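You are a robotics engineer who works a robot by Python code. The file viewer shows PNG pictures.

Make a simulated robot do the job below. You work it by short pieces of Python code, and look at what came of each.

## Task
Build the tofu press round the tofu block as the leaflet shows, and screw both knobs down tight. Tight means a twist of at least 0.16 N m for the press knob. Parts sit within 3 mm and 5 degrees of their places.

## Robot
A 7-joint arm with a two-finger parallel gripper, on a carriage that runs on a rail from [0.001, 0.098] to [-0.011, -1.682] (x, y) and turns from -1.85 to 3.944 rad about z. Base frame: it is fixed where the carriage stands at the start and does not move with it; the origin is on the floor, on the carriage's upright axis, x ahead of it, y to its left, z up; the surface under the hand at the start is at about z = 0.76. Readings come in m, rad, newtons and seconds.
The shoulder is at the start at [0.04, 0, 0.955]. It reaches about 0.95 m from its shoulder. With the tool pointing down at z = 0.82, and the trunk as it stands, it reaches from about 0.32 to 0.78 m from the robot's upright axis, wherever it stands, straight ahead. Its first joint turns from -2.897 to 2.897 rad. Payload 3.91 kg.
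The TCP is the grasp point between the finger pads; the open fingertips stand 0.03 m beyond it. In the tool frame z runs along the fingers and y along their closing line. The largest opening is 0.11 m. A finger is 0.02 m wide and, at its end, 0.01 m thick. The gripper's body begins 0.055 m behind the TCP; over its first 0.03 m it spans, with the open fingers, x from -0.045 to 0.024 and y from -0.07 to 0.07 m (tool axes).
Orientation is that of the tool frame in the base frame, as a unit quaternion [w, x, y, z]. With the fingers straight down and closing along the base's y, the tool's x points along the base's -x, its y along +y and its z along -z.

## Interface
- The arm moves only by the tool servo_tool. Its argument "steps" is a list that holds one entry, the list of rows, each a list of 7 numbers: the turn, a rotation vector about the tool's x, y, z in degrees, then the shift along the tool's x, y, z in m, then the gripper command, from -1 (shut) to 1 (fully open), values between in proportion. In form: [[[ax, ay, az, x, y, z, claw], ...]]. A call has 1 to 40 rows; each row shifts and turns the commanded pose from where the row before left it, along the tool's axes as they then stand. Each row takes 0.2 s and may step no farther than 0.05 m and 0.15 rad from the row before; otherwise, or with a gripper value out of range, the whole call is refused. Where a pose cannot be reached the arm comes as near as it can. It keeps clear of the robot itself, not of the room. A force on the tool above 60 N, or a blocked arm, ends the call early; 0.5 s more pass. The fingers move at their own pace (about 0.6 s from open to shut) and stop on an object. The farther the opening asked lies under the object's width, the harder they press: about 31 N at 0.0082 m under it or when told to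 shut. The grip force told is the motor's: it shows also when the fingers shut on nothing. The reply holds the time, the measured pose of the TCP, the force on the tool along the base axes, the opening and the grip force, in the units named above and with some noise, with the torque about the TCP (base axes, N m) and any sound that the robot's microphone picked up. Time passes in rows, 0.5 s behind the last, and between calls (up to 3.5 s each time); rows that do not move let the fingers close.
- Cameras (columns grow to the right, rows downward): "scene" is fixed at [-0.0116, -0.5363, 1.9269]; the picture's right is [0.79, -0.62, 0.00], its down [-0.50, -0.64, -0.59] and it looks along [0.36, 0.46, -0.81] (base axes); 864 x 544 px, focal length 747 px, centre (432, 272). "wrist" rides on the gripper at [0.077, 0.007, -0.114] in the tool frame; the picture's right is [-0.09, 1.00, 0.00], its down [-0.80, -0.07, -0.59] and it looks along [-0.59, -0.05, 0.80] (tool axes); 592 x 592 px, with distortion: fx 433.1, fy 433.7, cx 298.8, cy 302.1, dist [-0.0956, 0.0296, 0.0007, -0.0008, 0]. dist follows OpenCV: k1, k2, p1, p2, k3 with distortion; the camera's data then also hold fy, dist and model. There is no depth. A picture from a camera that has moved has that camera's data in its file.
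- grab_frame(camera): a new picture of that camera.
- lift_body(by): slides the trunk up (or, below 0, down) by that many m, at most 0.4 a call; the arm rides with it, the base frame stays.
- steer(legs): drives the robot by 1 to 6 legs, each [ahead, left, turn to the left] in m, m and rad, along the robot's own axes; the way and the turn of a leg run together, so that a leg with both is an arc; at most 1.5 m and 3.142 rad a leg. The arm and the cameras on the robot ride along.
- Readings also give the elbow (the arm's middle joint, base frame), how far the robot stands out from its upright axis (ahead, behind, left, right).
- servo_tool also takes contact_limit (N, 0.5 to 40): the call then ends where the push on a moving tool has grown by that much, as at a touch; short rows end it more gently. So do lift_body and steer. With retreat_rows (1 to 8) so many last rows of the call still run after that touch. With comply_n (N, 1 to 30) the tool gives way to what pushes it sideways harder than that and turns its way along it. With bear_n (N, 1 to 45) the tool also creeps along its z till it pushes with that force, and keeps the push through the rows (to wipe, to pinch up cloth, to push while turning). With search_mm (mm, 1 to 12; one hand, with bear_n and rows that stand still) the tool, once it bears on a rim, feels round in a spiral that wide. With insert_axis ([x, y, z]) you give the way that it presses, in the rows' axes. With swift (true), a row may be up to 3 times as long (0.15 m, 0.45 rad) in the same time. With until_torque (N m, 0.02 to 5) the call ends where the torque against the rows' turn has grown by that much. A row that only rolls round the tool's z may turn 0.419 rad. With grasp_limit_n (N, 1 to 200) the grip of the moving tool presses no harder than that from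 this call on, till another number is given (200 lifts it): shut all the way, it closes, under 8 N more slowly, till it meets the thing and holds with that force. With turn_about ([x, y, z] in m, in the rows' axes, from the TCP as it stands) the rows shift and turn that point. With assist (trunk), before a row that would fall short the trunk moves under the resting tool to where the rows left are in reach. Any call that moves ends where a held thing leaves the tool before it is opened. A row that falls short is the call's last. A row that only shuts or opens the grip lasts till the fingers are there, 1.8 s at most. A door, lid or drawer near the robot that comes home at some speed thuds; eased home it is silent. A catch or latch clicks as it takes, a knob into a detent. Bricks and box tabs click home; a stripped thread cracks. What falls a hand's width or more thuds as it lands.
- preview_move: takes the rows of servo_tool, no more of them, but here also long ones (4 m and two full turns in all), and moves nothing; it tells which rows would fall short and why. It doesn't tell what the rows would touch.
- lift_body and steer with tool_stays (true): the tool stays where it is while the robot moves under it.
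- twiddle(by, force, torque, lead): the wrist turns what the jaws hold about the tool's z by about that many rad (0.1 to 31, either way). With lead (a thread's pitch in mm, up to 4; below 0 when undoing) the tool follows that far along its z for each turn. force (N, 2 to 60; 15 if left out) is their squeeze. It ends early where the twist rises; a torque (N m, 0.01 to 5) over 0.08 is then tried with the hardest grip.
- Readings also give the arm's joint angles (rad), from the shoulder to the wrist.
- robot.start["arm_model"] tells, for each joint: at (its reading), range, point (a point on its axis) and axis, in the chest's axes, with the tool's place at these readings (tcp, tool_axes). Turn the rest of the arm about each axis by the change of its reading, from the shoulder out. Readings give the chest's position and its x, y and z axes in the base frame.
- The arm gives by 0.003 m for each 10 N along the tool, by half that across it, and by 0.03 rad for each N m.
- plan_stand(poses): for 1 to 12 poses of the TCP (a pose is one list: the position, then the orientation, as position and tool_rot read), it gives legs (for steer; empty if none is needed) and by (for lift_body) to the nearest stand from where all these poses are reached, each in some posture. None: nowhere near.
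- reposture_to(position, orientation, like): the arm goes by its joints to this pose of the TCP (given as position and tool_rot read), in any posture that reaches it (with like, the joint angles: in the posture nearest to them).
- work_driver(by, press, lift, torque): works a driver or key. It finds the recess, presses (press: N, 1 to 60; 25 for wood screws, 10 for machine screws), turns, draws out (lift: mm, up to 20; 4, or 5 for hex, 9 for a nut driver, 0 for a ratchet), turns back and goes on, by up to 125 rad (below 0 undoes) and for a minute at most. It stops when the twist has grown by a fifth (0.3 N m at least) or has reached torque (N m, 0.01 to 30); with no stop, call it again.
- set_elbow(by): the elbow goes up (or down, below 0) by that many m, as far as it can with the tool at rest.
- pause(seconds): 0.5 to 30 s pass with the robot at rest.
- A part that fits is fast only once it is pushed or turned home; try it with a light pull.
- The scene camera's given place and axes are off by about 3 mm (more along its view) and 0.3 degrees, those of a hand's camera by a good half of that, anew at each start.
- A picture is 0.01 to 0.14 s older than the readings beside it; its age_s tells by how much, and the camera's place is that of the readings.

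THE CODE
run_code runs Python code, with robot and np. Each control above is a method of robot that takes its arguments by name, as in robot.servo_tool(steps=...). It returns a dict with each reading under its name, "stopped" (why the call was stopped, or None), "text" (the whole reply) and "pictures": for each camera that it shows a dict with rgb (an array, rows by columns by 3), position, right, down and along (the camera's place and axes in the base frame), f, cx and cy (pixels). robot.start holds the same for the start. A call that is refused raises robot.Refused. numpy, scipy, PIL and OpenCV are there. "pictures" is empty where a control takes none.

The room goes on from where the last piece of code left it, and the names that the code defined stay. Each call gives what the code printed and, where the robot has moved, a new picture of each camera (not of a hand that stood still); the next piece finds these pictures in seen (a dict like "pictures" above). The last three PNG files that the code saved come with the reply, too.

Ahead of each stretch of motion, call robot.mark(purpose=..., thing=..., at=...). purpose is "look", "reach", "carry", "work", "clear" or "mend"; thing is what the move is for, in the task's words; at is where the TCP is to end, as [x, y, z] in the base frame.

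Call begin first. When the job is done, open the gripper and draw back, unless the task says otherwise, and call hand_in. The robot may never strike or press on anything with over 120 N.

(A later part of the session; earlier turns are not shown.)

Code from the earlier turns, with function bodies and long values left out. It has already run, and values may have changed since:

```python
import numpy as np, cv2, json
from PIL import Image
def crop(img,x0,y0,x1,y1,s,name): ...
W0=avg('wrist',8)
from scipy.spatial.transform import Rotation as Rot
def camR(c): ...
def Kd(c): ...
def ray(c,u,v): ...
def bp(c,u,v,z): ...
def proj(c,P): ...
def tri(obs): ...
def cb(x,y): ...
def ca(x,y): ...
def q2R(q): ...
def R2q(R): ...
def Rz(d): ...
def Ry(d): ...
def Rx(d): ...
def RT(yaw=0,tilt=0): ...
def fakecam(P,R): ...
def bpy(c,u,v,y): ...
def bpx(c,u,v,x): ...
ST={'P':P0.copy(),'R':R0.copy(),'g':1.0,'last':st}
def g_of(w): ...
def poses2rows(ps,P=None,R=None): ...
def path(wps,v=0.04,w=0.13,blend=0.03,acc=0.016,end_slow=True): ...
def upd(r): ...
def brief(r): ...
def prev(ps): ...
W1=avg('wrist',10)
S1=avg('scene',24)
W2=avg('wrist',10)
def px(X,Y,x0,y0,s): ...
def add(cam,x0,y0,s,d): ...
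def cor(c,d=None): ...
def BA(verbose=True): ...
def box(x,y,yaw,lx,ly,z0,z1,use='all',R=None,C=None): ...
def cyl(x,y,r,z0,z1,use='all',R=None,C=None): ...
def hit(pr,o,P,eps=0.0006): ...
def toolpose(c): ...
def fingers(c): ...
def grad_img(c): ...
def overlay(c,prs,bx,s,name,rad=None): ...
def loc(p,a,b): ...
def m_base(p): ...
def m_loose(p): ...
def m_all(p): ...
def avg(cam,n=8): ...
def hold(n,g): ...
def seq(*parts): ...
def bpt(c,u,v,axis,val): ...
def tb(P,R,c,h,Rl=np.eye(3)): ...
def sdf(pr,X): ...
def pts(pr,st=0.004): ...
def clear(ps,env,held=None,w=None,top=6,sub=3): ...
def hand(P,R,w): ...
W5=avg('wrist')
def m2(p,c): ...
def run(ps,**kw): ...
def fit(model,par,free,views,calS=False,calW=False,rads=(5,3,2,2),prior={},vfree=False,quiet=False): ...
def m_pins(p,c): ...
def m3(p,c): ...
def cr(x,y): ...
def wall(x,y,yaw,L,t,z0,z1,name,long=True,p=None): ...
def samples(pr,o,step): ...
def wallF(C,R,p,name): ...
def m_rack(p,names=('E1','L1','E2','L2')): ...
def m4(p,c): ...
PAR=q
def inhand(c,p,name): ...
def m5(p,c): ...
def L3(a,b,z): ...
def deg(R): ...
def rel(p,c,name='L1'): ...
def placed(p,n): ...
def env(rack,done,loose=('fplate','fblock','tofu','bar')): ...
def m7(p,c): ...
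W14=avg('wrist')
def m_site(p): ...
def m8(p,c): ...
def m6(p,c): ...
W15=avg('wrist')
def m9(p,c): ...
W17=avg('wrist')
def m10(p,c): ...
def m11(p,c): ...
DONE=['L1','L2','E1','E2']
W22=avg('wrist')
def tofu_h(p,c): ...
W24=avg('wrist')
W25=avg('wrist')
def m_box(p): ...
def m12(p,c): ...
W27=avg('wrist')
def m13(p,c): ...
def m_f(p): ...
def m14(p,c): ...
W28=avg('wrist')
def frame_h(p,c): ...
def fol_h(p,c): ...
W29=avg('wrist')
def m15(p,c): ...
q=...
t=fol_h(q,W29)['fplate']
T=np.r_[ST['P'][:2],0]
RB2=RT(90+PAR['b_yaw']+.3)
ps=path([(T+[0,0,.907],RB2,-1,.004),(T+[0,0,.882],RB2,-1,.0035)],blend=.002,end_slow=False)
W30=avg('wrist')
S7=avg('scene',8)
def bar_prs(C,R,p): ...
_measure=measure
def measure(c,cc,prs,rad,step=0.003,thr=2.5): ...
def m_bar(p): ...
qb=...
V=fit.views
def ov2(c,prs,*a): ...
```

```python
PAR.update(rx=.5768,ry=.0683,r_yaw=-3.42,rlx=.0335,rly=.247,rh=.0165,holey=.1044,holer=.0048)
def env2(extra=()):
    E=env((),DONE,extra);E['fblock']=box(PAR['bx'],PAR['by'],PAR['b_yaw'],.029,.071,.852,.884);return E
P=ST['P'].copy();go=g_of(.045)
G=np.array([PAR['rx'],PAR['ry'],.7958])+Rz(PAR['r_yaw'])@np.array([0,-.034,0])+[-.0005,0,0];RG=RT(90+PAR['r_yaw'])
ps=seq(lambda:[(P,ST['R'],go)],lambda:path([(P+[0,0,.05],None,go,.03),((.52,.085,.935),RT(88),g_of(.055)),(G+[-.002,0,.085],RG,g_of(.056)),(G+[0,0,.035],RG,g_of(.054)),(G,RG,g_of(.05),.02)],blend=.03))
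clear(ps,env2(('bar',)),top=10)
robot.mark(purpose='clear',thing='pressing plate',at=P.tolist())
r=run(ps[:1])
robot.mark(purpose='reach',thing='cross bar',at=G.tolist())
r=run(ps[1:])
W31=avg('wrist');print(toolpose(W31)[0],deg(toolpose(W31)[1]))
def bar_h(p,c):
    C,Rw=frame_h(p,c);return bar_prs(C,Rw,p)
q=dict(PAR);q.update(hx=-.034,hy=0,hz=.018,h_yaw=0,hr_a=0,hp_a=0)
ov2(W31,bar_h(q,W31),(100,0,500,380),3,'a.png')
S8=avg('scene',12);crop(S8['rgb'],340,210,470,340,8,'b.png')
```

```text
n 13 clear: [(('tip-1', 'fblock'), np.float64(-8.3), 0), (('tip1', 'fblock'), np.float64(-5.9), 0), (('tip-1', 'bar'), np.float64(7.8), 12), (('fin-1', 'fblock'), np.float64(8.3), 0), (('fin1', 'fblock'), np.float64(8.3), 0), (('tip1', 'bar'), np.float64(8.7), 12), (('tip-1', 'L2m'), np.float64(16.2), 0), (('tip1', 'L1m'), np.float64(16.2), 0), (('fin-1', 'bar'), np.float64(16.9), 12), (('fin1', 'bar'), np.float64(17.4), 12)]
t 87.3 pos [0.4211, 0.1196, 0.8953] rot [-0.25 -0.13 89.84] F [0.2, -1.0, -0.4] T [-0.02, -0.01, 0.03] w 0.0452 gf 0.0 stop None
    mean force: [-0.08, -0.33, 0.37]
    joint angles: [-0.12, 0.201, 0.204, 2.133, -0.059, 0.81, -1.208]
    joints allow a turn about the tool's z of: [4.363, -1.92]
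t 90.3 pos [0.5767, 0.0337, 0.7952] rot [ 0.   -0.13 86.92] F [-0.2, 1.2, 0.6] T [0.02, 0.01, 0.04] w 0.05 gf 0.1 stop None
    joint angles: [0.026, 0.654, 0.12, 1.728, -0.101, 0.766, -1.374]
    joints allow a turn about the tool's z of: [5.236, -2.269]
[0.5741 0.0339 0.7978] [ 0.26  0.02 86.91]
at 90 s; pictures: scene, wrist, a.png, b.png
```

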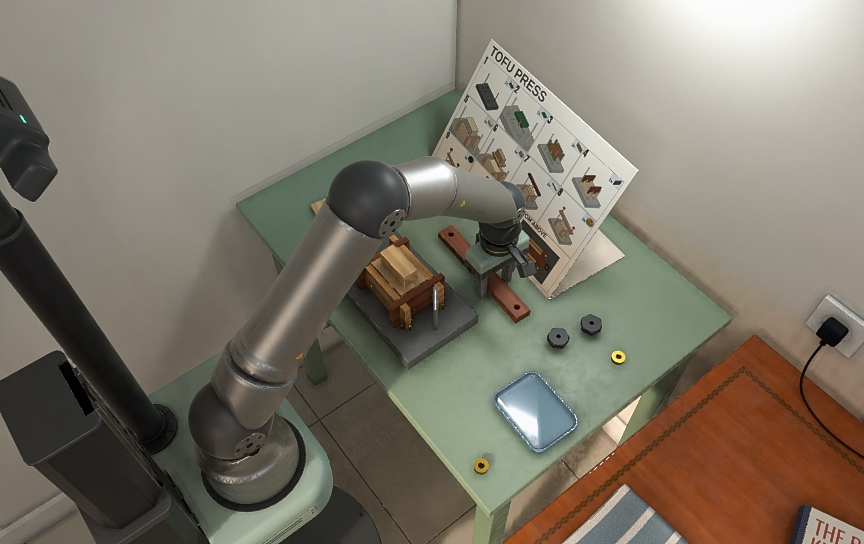

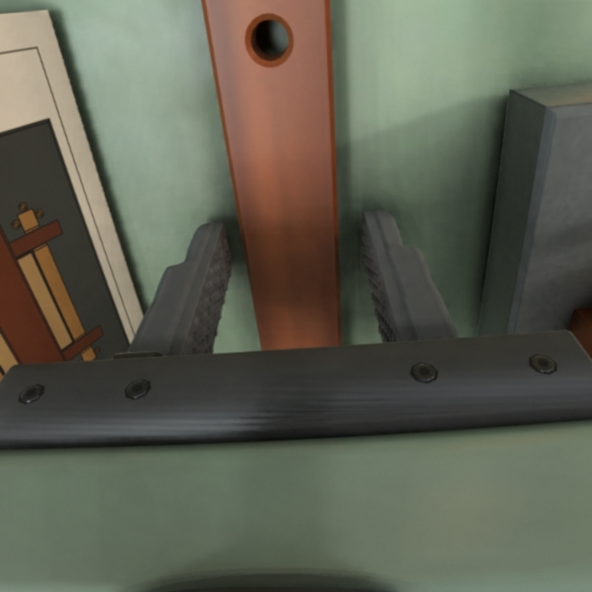

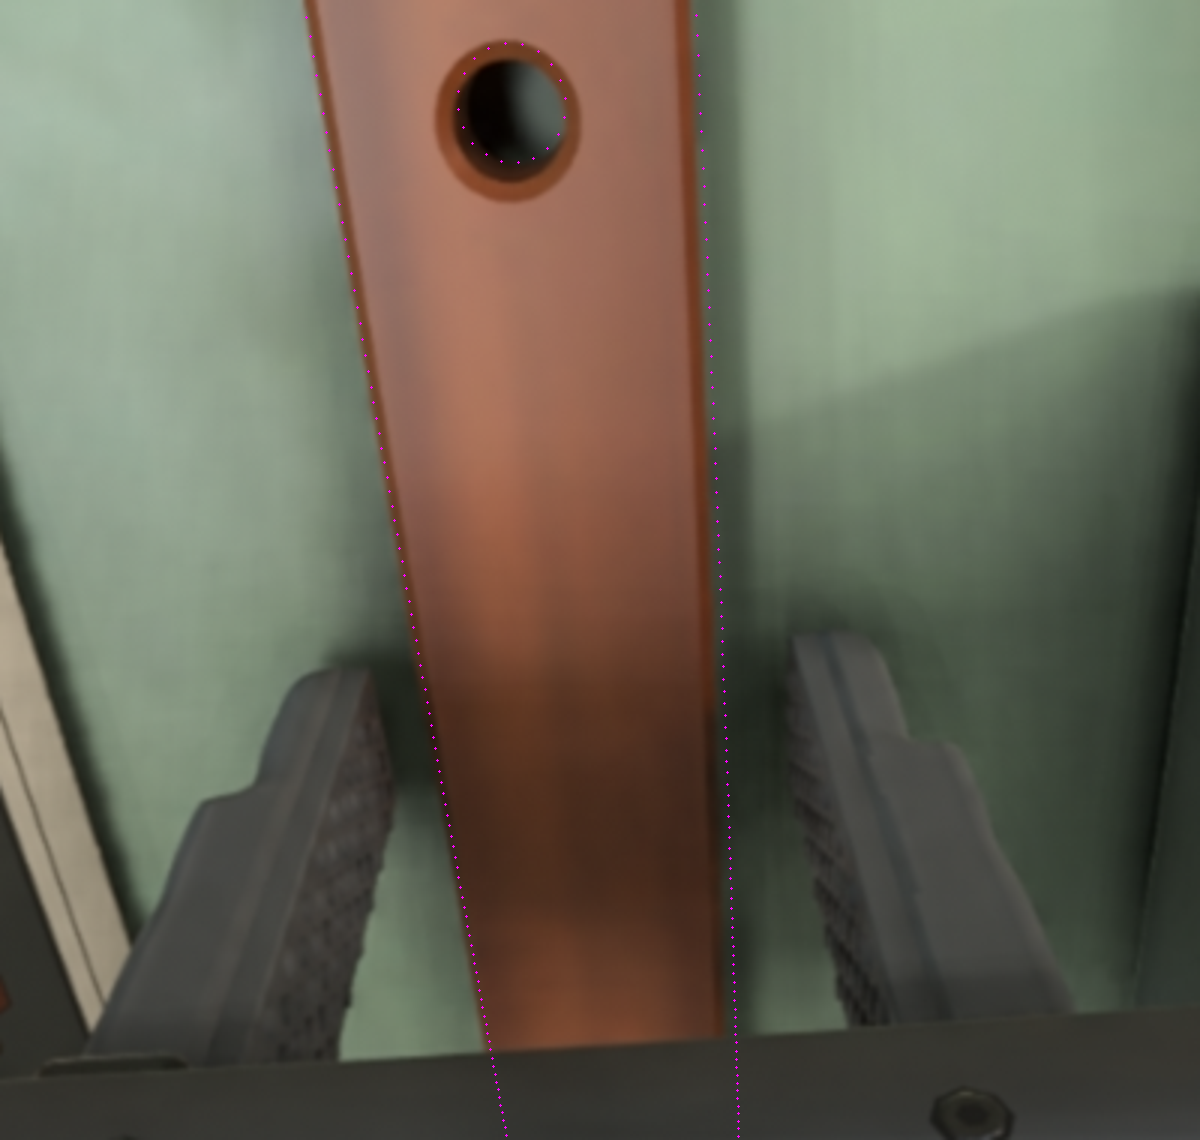

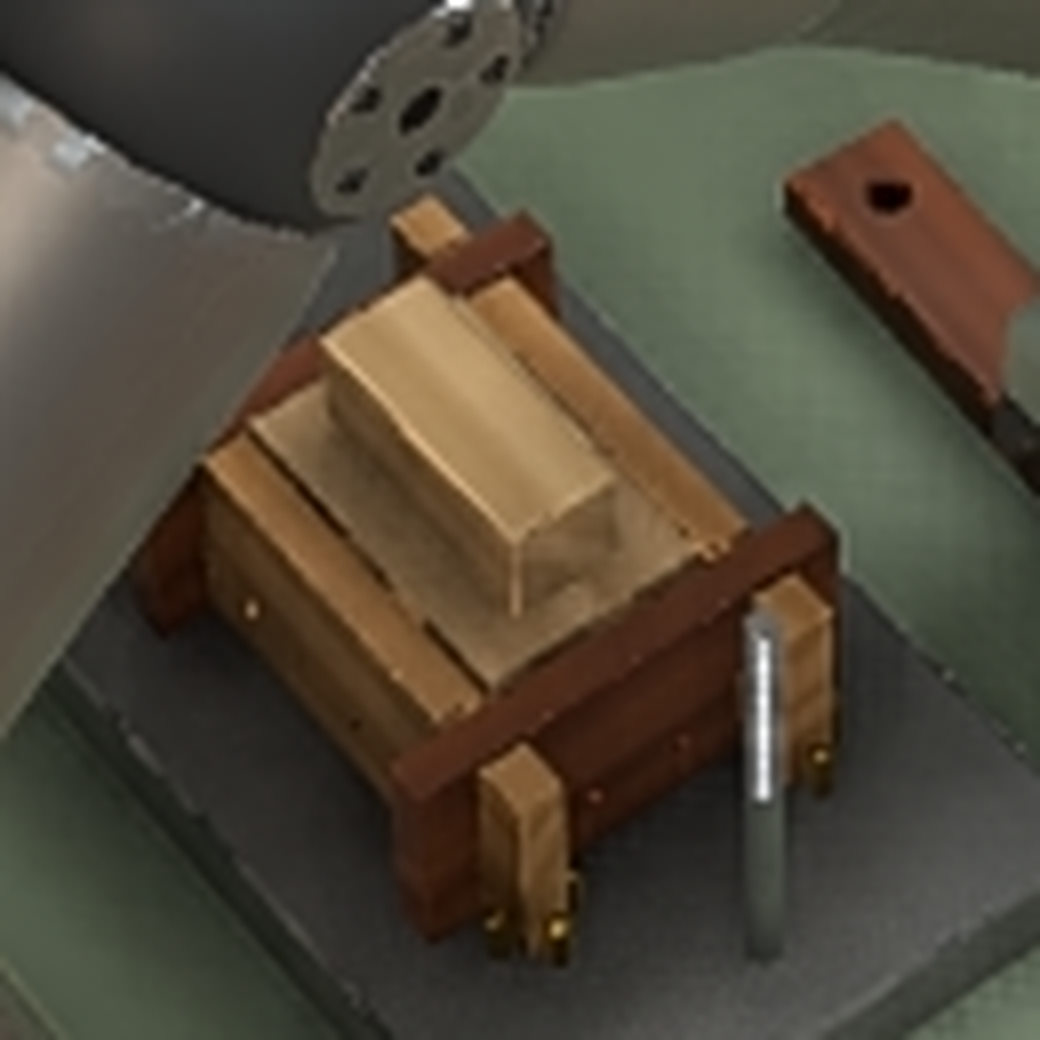

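```python
q.update(hx=-.0353,hy=-.0007)
q=fit(bar_h,q,['hx','hy','h_yaw','rlx','holer'],[W31],rads=(5,3,2))
G=ST['P']+ST['R']@np.array([0,q['hy'],0])
r=run([(G,RG,g_of(.044)),(G,RG,-1)])
assert 0.028<r['gripper_width']<0.037
W32=avg('wrist');q.update(hy=0)
q=fit(bar_h,q,['hx','hy','h_yaw','hz'],[W32],rads=(5,3,2))
T=L3(0,q['hx'],0)+[-.0008,0,0];RB=RT(90+PAR['b_yaw'])
ps=path([(G+[0,0,.10],RG,-1,.03),((.53,.05,.985),RT(88),-1),(T+[.01,0,.988],RB,-1),(T+[0,0,.965],RB,-1,.012)],blend=.035,v=.035,acc=.012)
clear(ps,env2(),held=((q['hx'],0,.027),(.124,.017,.009)),w=.033,top=6)
robot.mark(purpose='carry',thing='cross bar',at=(T+[0,0,.919]).tolist())
r=run(ps)
W33=avg('wrist');print(toolpose(W33)[0],deg(toolpose(W33)[1]));S9=avg('scene',12)
def m16(p,c):
    d=m_box(p);d['grid']['use']='none';d.update(bar_h(p,c));return d
overlay(W33,m16(q,W33),(0,0,592,380),2.6,'a.png');crop(W33['rgb'],220,0,320,90,10,'c.png')
crop(S9['rgb'],330,180,470,340,7,'b.png')
```

```text
fit {0: (93, 0.14)}
hx=-0.0356(0.0001), hy=-0.0018(0.0001), h_yaw=-0.4762(0.0597), rlx=0.0316(0.0001), holer=0.0046(0.0001)
t 91.1 pos [0.5765, 0.0345, 0.7961] rot [ 0.13 -0.13 86.6 ] F [0.0, 0.2, 1.8] T [0.13, -0.07, 0.16] w 0.0332 gf 31.0 stop None
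    joint angles: [0.024, 0.658, 0.119, 1.721, -0.101, 0.77, -1.368]
    joints allow a turn about the tool's z of: [5.236, -2.269]
fit {0: (89, 0.19)}
hx=-0.0344(0.0001), hy=0.0003(0.0001), h_yaw=-0.4506(0.0685), hz=0.0125(0.0003)
n 14 clear: [(('held', 'rod-1'), np.float64(11.7), 13), (('held', 'rod1'), np.float64(11.7), 13), (('body', 'E2t'), np.float64(30.3), 0), (('held', 'fblock'), np.float64(45.0), 13), (('held', 'plate'), np.float64(58.2), 0), (('held', 'E2t'), np.float64(77.5), 5)]
t 94.3 pos [0.4199, 0.085, 0.9648] rot [ 0.    0.25 89.51] F [1.0, 0.7, -1.0] T [-0.05, -0.03, 0.02] w 0.0332 gf 30.9 stop None
    joint angles: [-0.01, 0.075, 0.22, 2.065, -0.023, 1.004, -1.321]
    joints allow a turn about the tool's z of: [4.363, -1.571]
[0.4195 0.0837 0.9654] [ 0.04  0.26 89.49]
at 94 s; pictures: scene, wrist, a.png, c.png, b.png
```

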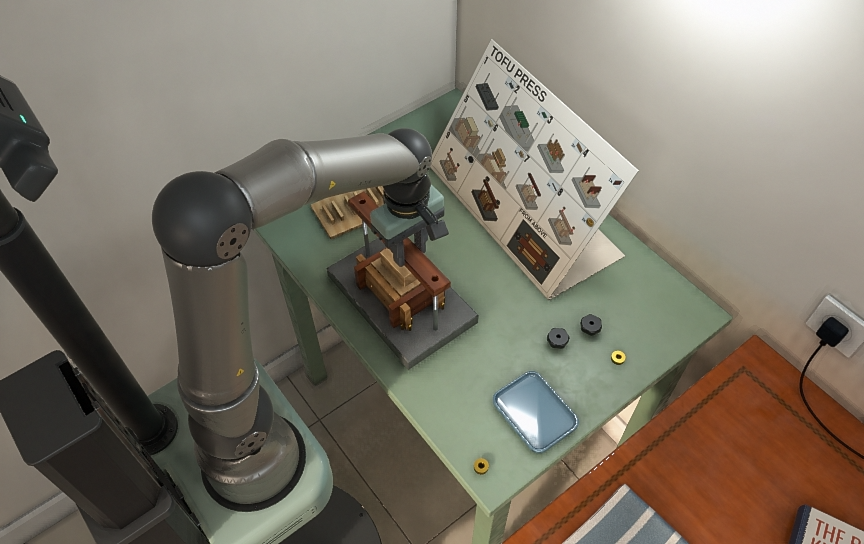

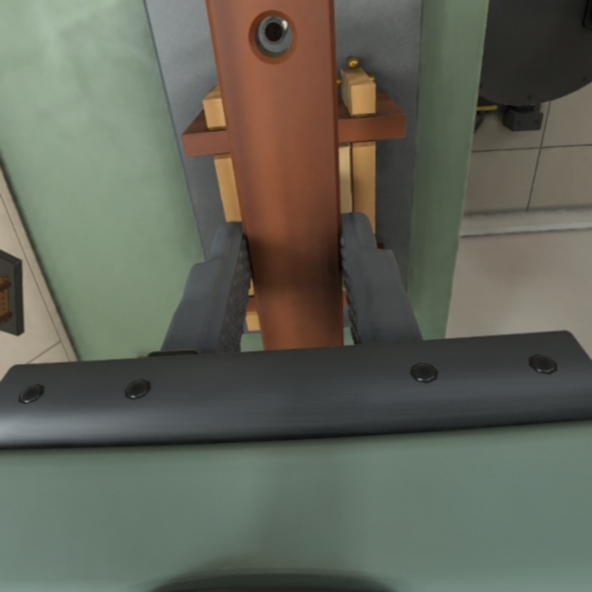

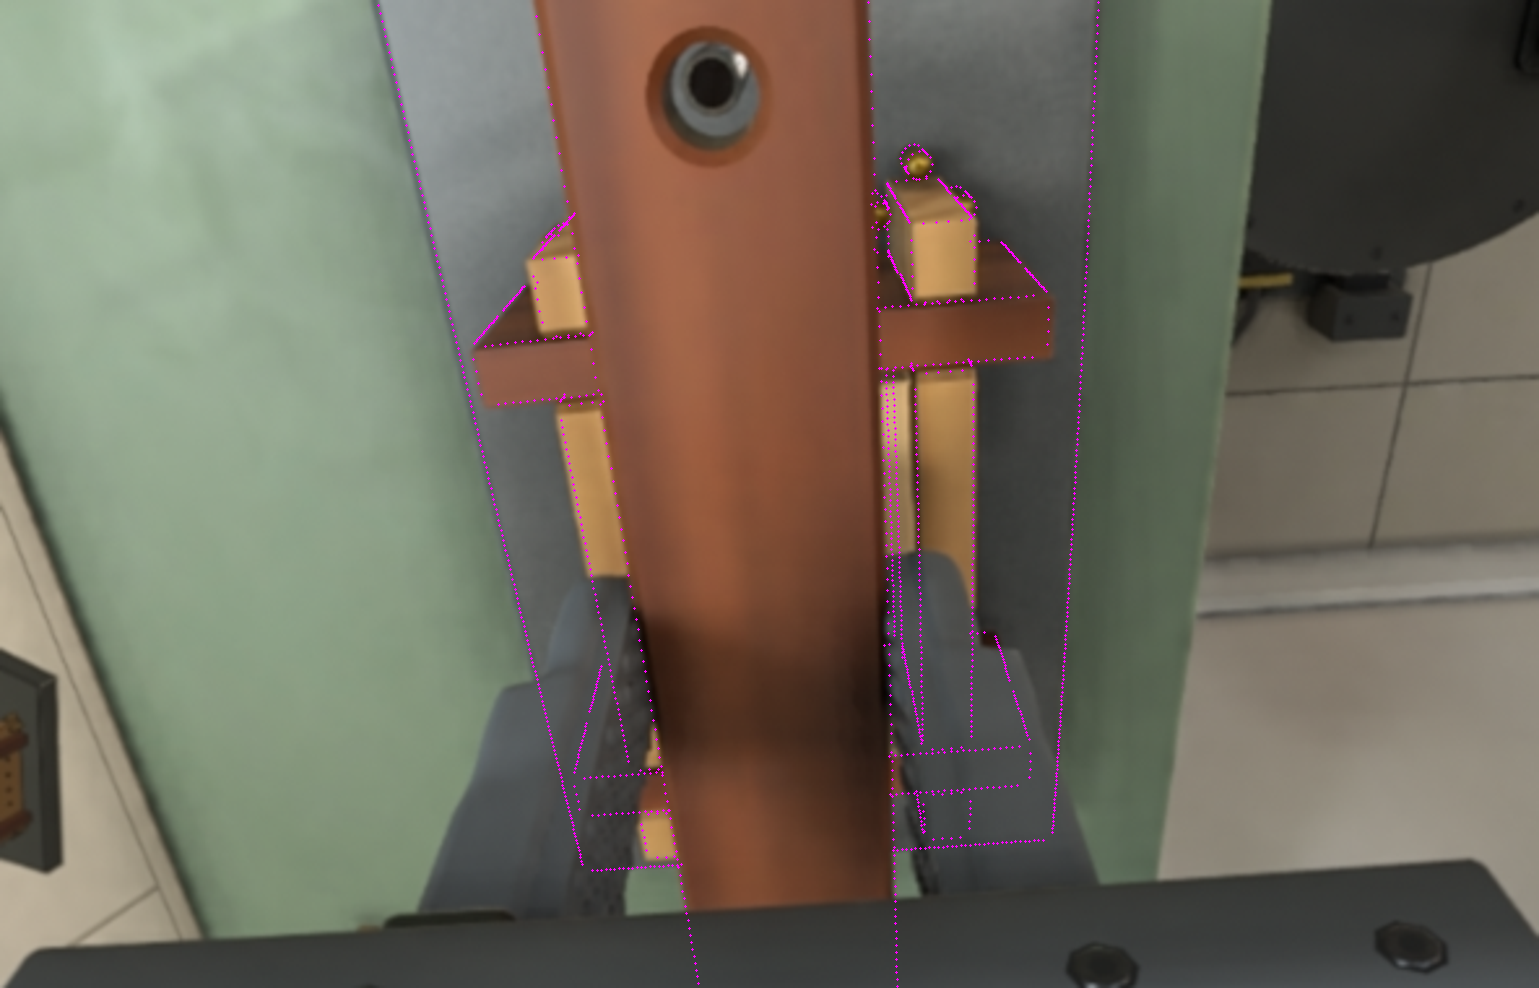

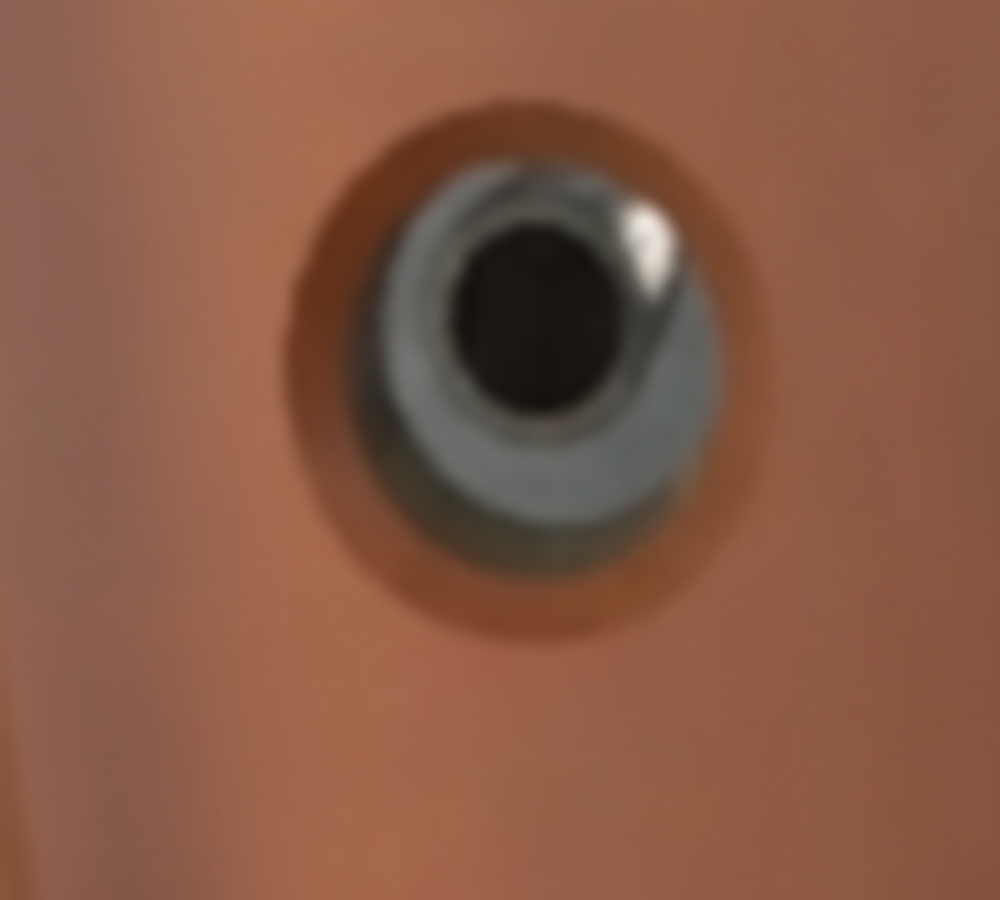

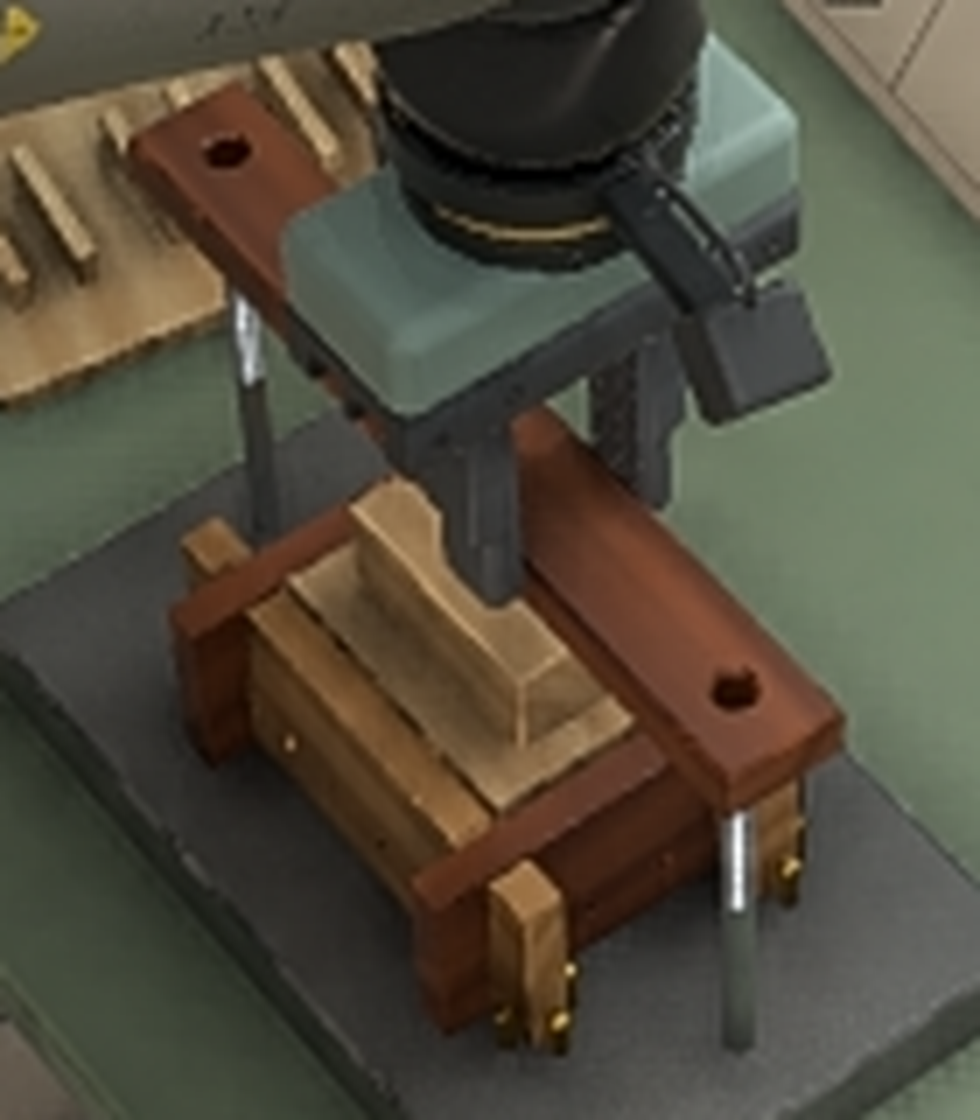

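```python
def bar_h2(p,c):
    C,Rw=frame_h(p,c)
    d={'bar':dict(t='b',C=C-Rw[:,2]*(.0016+.007),R=Rw,h=np.array([p['rlx'],p['rly'],.014])/2,use='top')}
    d['cham']=dict(t='c',C=C-Rw[:,1]*p['holey'],R=Rw,h=np.array([p['chr'],p['chr'],5e-5]),use='top',ghost=1,noocc=1)
    return d
def m17(p,c):
    d=m_box(p);d['grid']['use']='none';d['plate']['use']='top';d.update(bar_h2(p,c));return d
q.update(rlx=.0333,hz=.0172,hy=0,h_yaw=0,chr=.0063,hx=-.0345,blx=.159,L1dx=0,L2dx=0,E2dy=-.0002,E1dy=0,L1d_yaw=0,L2d_yaw=0,E2d_yaw=0,E1d_yaw=0,dzw=.002,E1dz=-.001,E2dz=-.001)
q=fit(m17,q,['bx','by','b_yaw','zb','blx','hx','hy','hz','h_yaw','chr','L1dx','L2dx','E2dx'],[W33],rads=(3,2,2),prior={'zb':(.7892,.001)})
cc=cor(W33);C,Rw=frame_h(q,W33)
rod=bp(cc,*px(537,317,220,0,10),.9172);hole=bp(cc,*px(526,372,220,0,10),C[2])
print('rod',rod,'model rod',loc(q,0,-q['rody']),'hole',hole,'model',C-Rw[:,1]*q['holey'],'far hole',C+Rw[:,1]*q['holey'],'far rod',loc(q,0,q['rody']))
print('bar rot',Rot.from_matrix(Rw).as_rotvec(degrees=True))
overlay(W33,m17(q,W33),(120,0,450,380),3.6,'a.png')
# scene camera: far hole against far rod
cS=cor(S9);h2=bp(cS,*px(227,152,330,180,7),C[2]-.001);h1=bp(cS,*px(736,690,330,180,7),C[2]-.001);print('scene holes',h1,h2,np.degrees(np.arctan2(-(h2-h1)[0],(h2-h1)[1])))
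r1=bp(cS,*px(692,524,320,200,6),.917);r2=bp(cS,*px(259,70,320,200,6),.917);print('scene rods',r1,r2,np.degrees(np.arctan2(-(r2-r1)[0],(r2-r1)[1])))
```

```text
fit {0: (381, 0.24)}
bx=0.4207(0.0001), by=0.1186(0.0001), b_yaw=-0.2365(0.0783), zb=0.7899(0.0004), blx=0.1583(0.0003), hx=-0.0348(0.0001), hy=-0.0003(0.0001), hz=0.0181(0.0003), h_yaw=-0.5023(0.0639), chr=0.0065(0.0000), L1dx=-0.0003(0.0001), L2dx=-0.0007(0.0002), E2dx=-0.0007(0.0001)
rod [0.4196 0.014  0.9172] model rod (np.float64(0.42027232083612376), np.float64(0.014400233952430633)) hole [0.4183 0.0138 0.9472] model [0.4182 0.014  0.9474] far hole [0.4219 0.2228 0.9469] far rod (np.float64(0.42113229171219335), np.float64(0.22278028848390513))
bar rot [-0.1421  0.1909 -1.0107]
scene holes [0.4181 0.013  0.9462] [0.4204 0.2199 0.9462] -0.647013782040244
scene rods [0.4202 0.0152 0.917 ] [0.4209 0.2224 0.917 ] -0.19464748437476456
at 94 s; pictures: a.png
```

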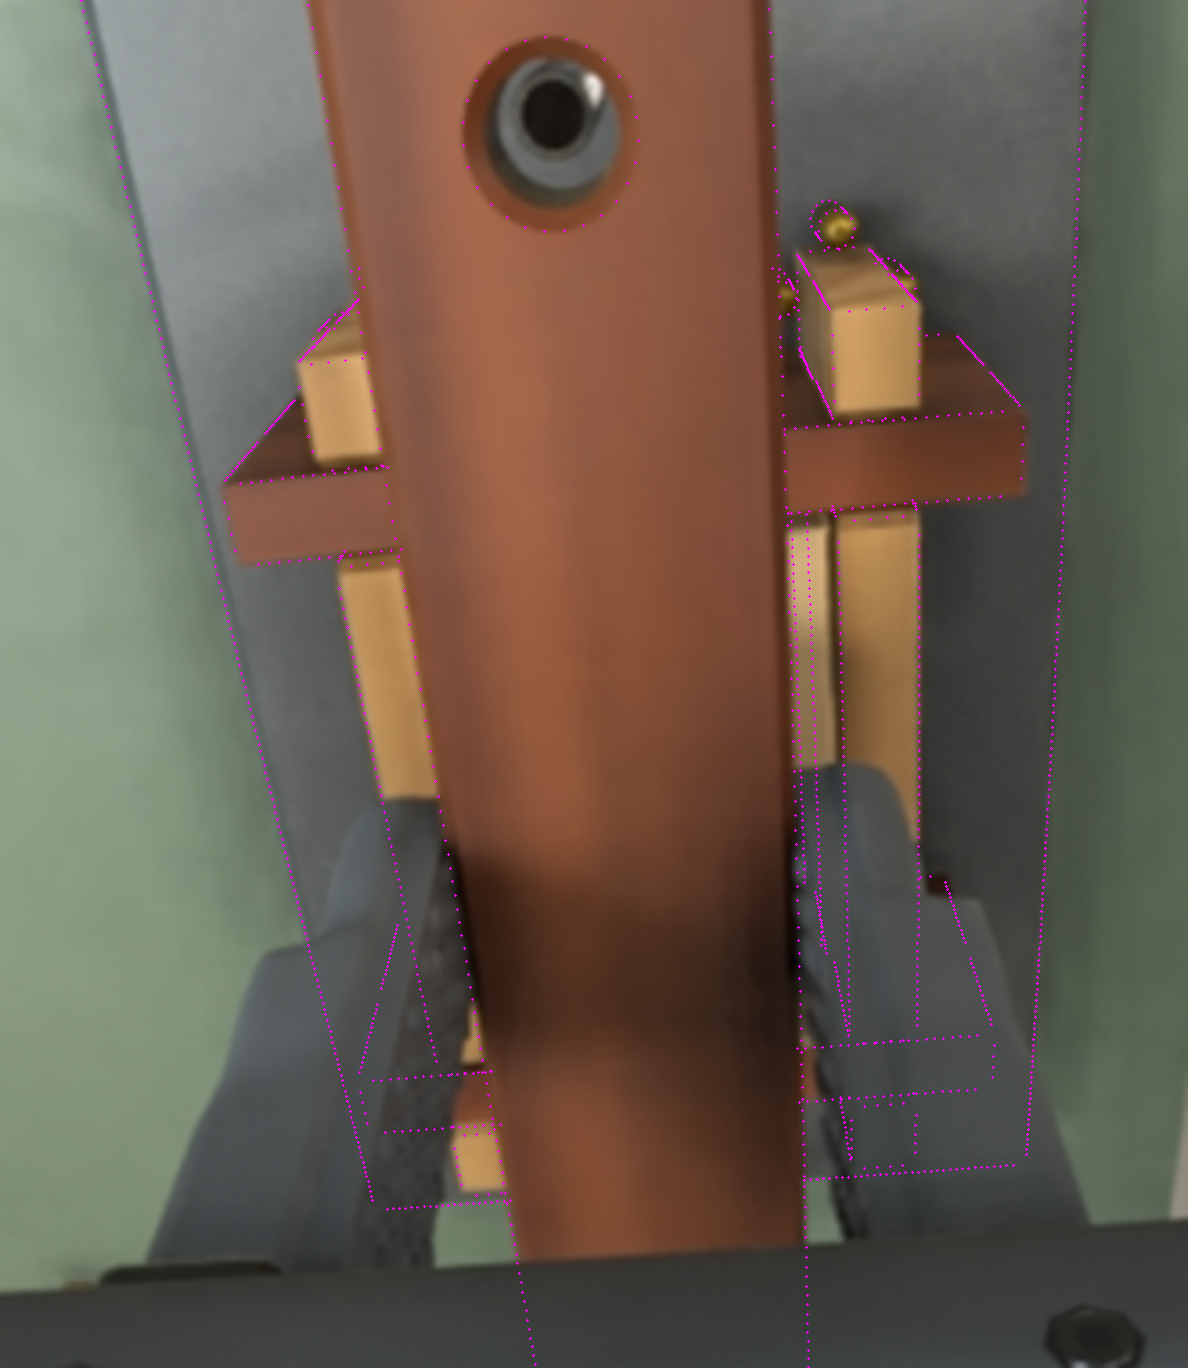

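```python
T=np.r_[ST['P'][:2]+[.0004,.0002],0];RB2=RT(90+PAR['b_yaw']+.55)
ps=path([(T+[0,0,.961],RB2,-1,.003),(T+[0,0,.944],RB2,-1,.003)],blend=.002)
r=run(ps,contact_limit=3)
W34=avg('wrist');print(toolpose(W34)[0],deg(toolpose(W34)[1]));S10=avg('scene',12)
crop(W34['rgb'],220,0,320,90,8,'c.png');crop(S10['rgb'],330,180,470,340,7,'b.png')
cS=cor(S10);print(proj(cS,[[.4209,.2224,.917],[.4202,.0152,.917]]))
```

```text
t 96.4 pos [0.4214, 0.0843, 0.9435] rot [ 0.    0.25 90.  ] F [-0.4, 0.9, -0.7] T [-0.03, 0.01, 0.01] w 0.0332 gf 30.8 stop None
    joint angles: [-0.012, 0.105, 0.22, 2.096, -0.033, 0.944, -1.319]
    joints allow a turn about the tool's z of: [4.363, -1.745]
[0.4204 0.0837 0.944 ] [-0.07  0.26 90.04]
[[362.668  211.185 ]
 [434.8325 286.8475]]
at 96 s; pictures: scene, wrist, c.png, b.png
```

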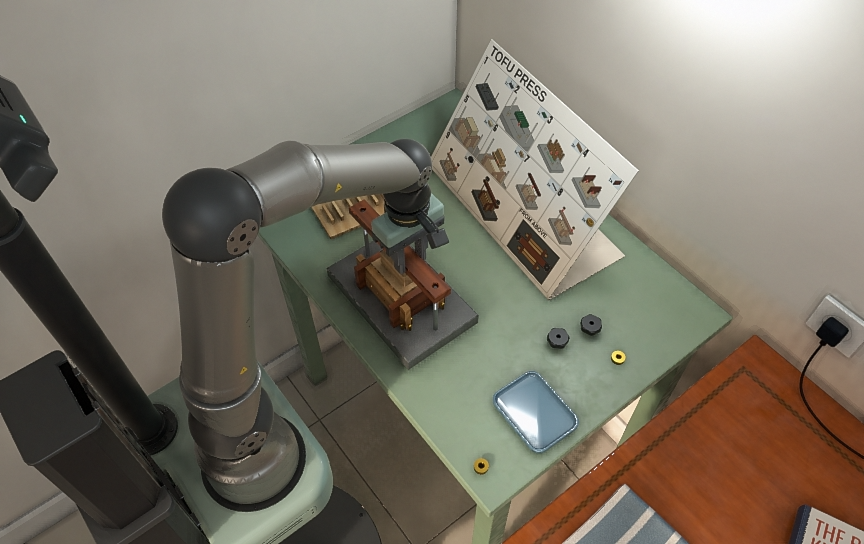

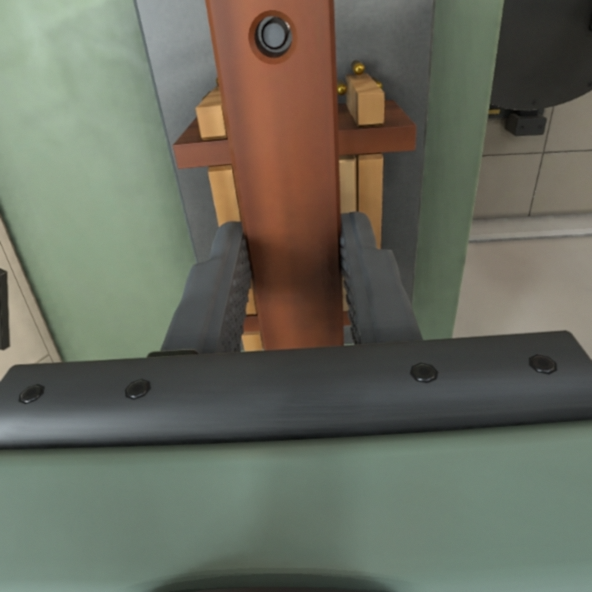

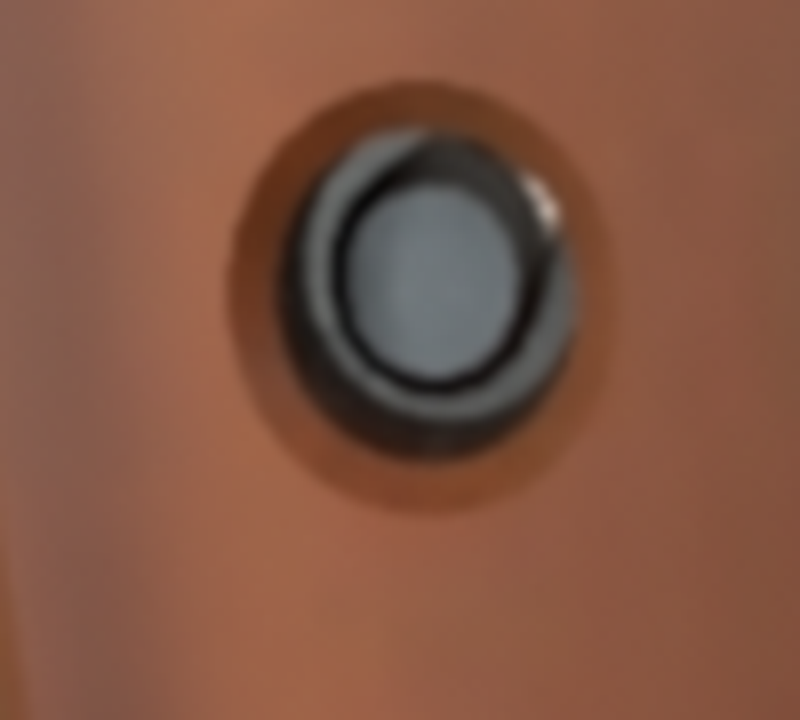

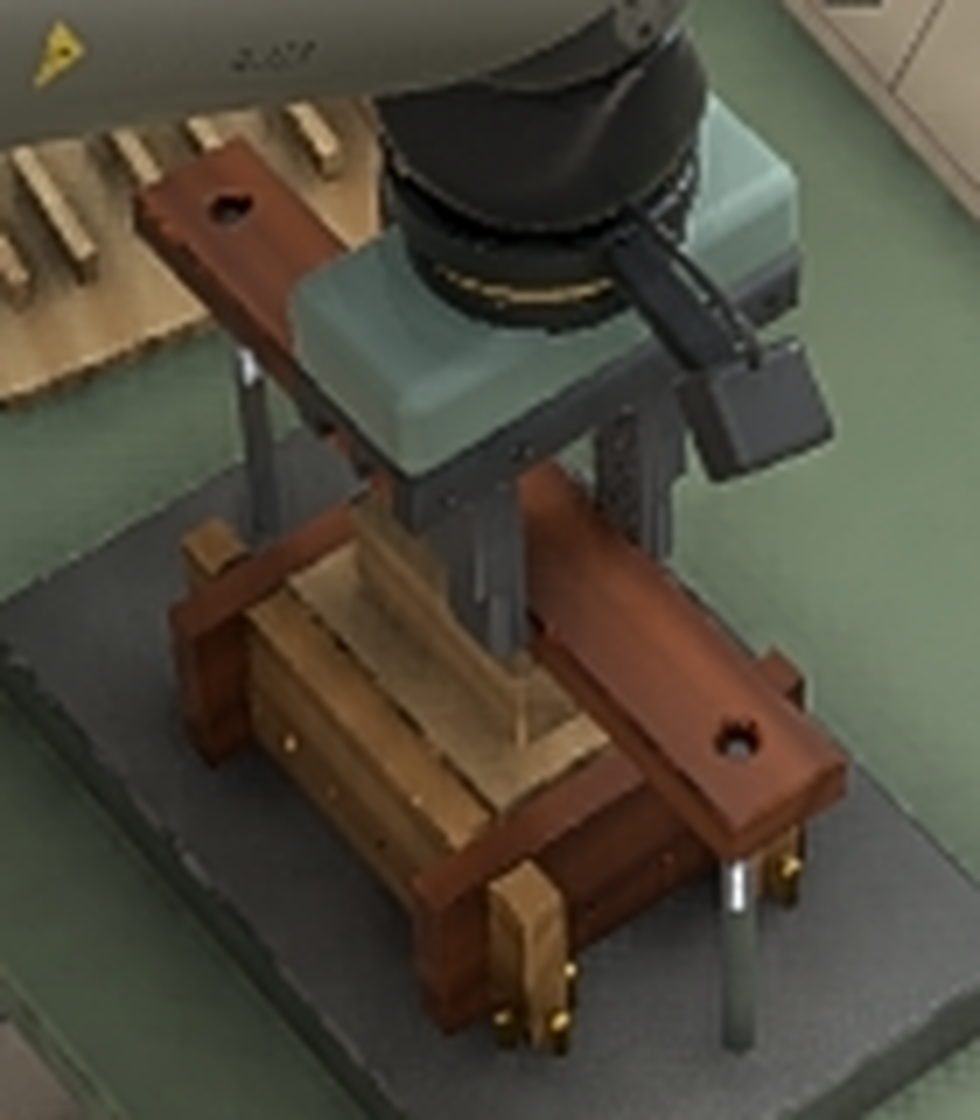

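```python
ps=path([(T+[-.0003,0,.912],RB2,-1,.004)],end_slow=False)
r=run(ps,contact_limit=5)
print(ST['P'])
W35=avg('wrist');print(toolpose(W35)[0],deg(toolpose(W35)[1]));S11=avg('scene',12)
crop(S11['rgb'],330,180,470,340,7,'b.png')
```

```text
t 98.7 pos [0.4207, 0.0836, 0.9182] rot [ 0.13 -0.13 90.08] F [0.5, -0.2, 0.0] T [0.01, -0.03, -0.01] w 0.0332 gf 31.2 stop stopped in row 9: the force on the tool changed by as much as was asked; the commanded pose now lies on the row's line, as far along as the tool got
    joint angles: [-0.014, 0.14, 0.22, 2.131, -0.038, 0.873, -1.314]
    joints allow a turn about the tool's z of: [4.363, -1.745]
    stopped in row 9: the force on the tool changed by as much as was asked; the commanded pose now lies on the row's line, as far along as the tool got
[0.4192 0.0844 0.9182]
[0.4202 0.0847 0.919 ] [ 0.05 -0.04 89.97]
at 99 s; pictures: scene, wrist, b.png
```

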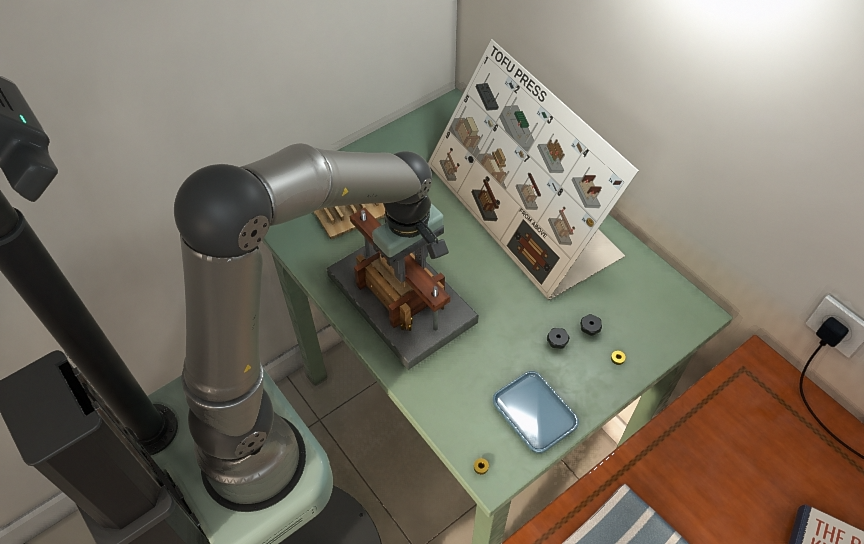

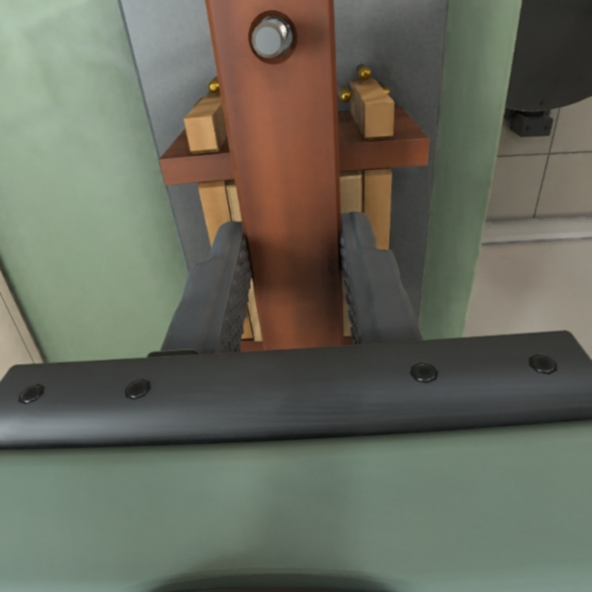

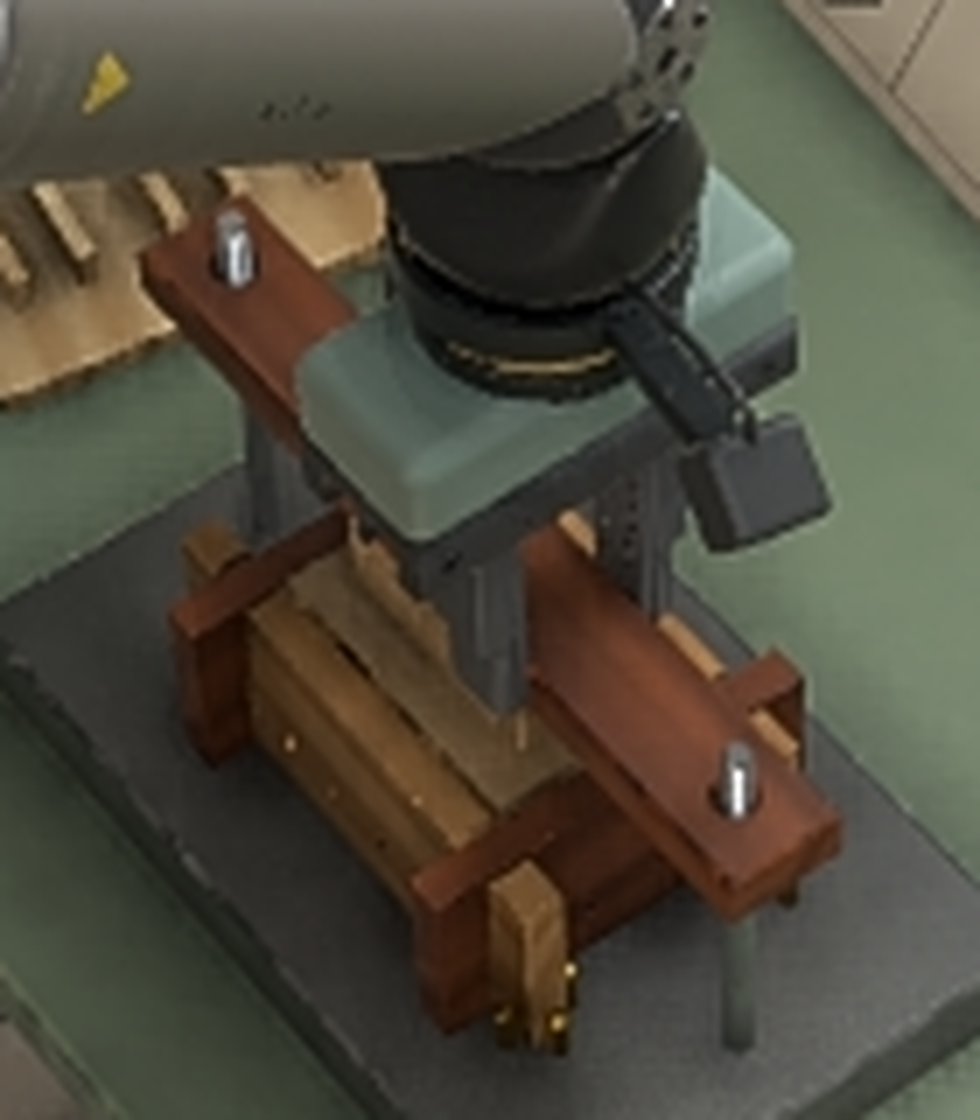

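```python
def tile(items,name,h=420):
    ims=[np.array(Image.fromarray(c['rgb'][b[1]:b[3],b[0]:b[2]]).resize((int((b[2]-b[0])*h/(b[3]-b[1])),h),Image.BICUBIC)) for c,b in items]
    Image.fromarray(np.hstack(ims)).save(name)
tile([(W24,(522,90,592,165)),(S1,(466,450,498,482)),(S1,(602,341,634,373)),(W0,(280,280,320,320))],'a.png',380)
tile([(W24,(0,270,150,370)),(W0,(340,215,420,330)),(S1,(540,305,610,355))],'b.png',450)
tile([(W1,(0,0,70,110)),(W17,(60,320,140,370)),(W28,(0,90,80,220)),(W22,(20,310,120,370))],'c.png',340)
```

```text
at 99 s; pictures: a.png, b.png, c.png
```

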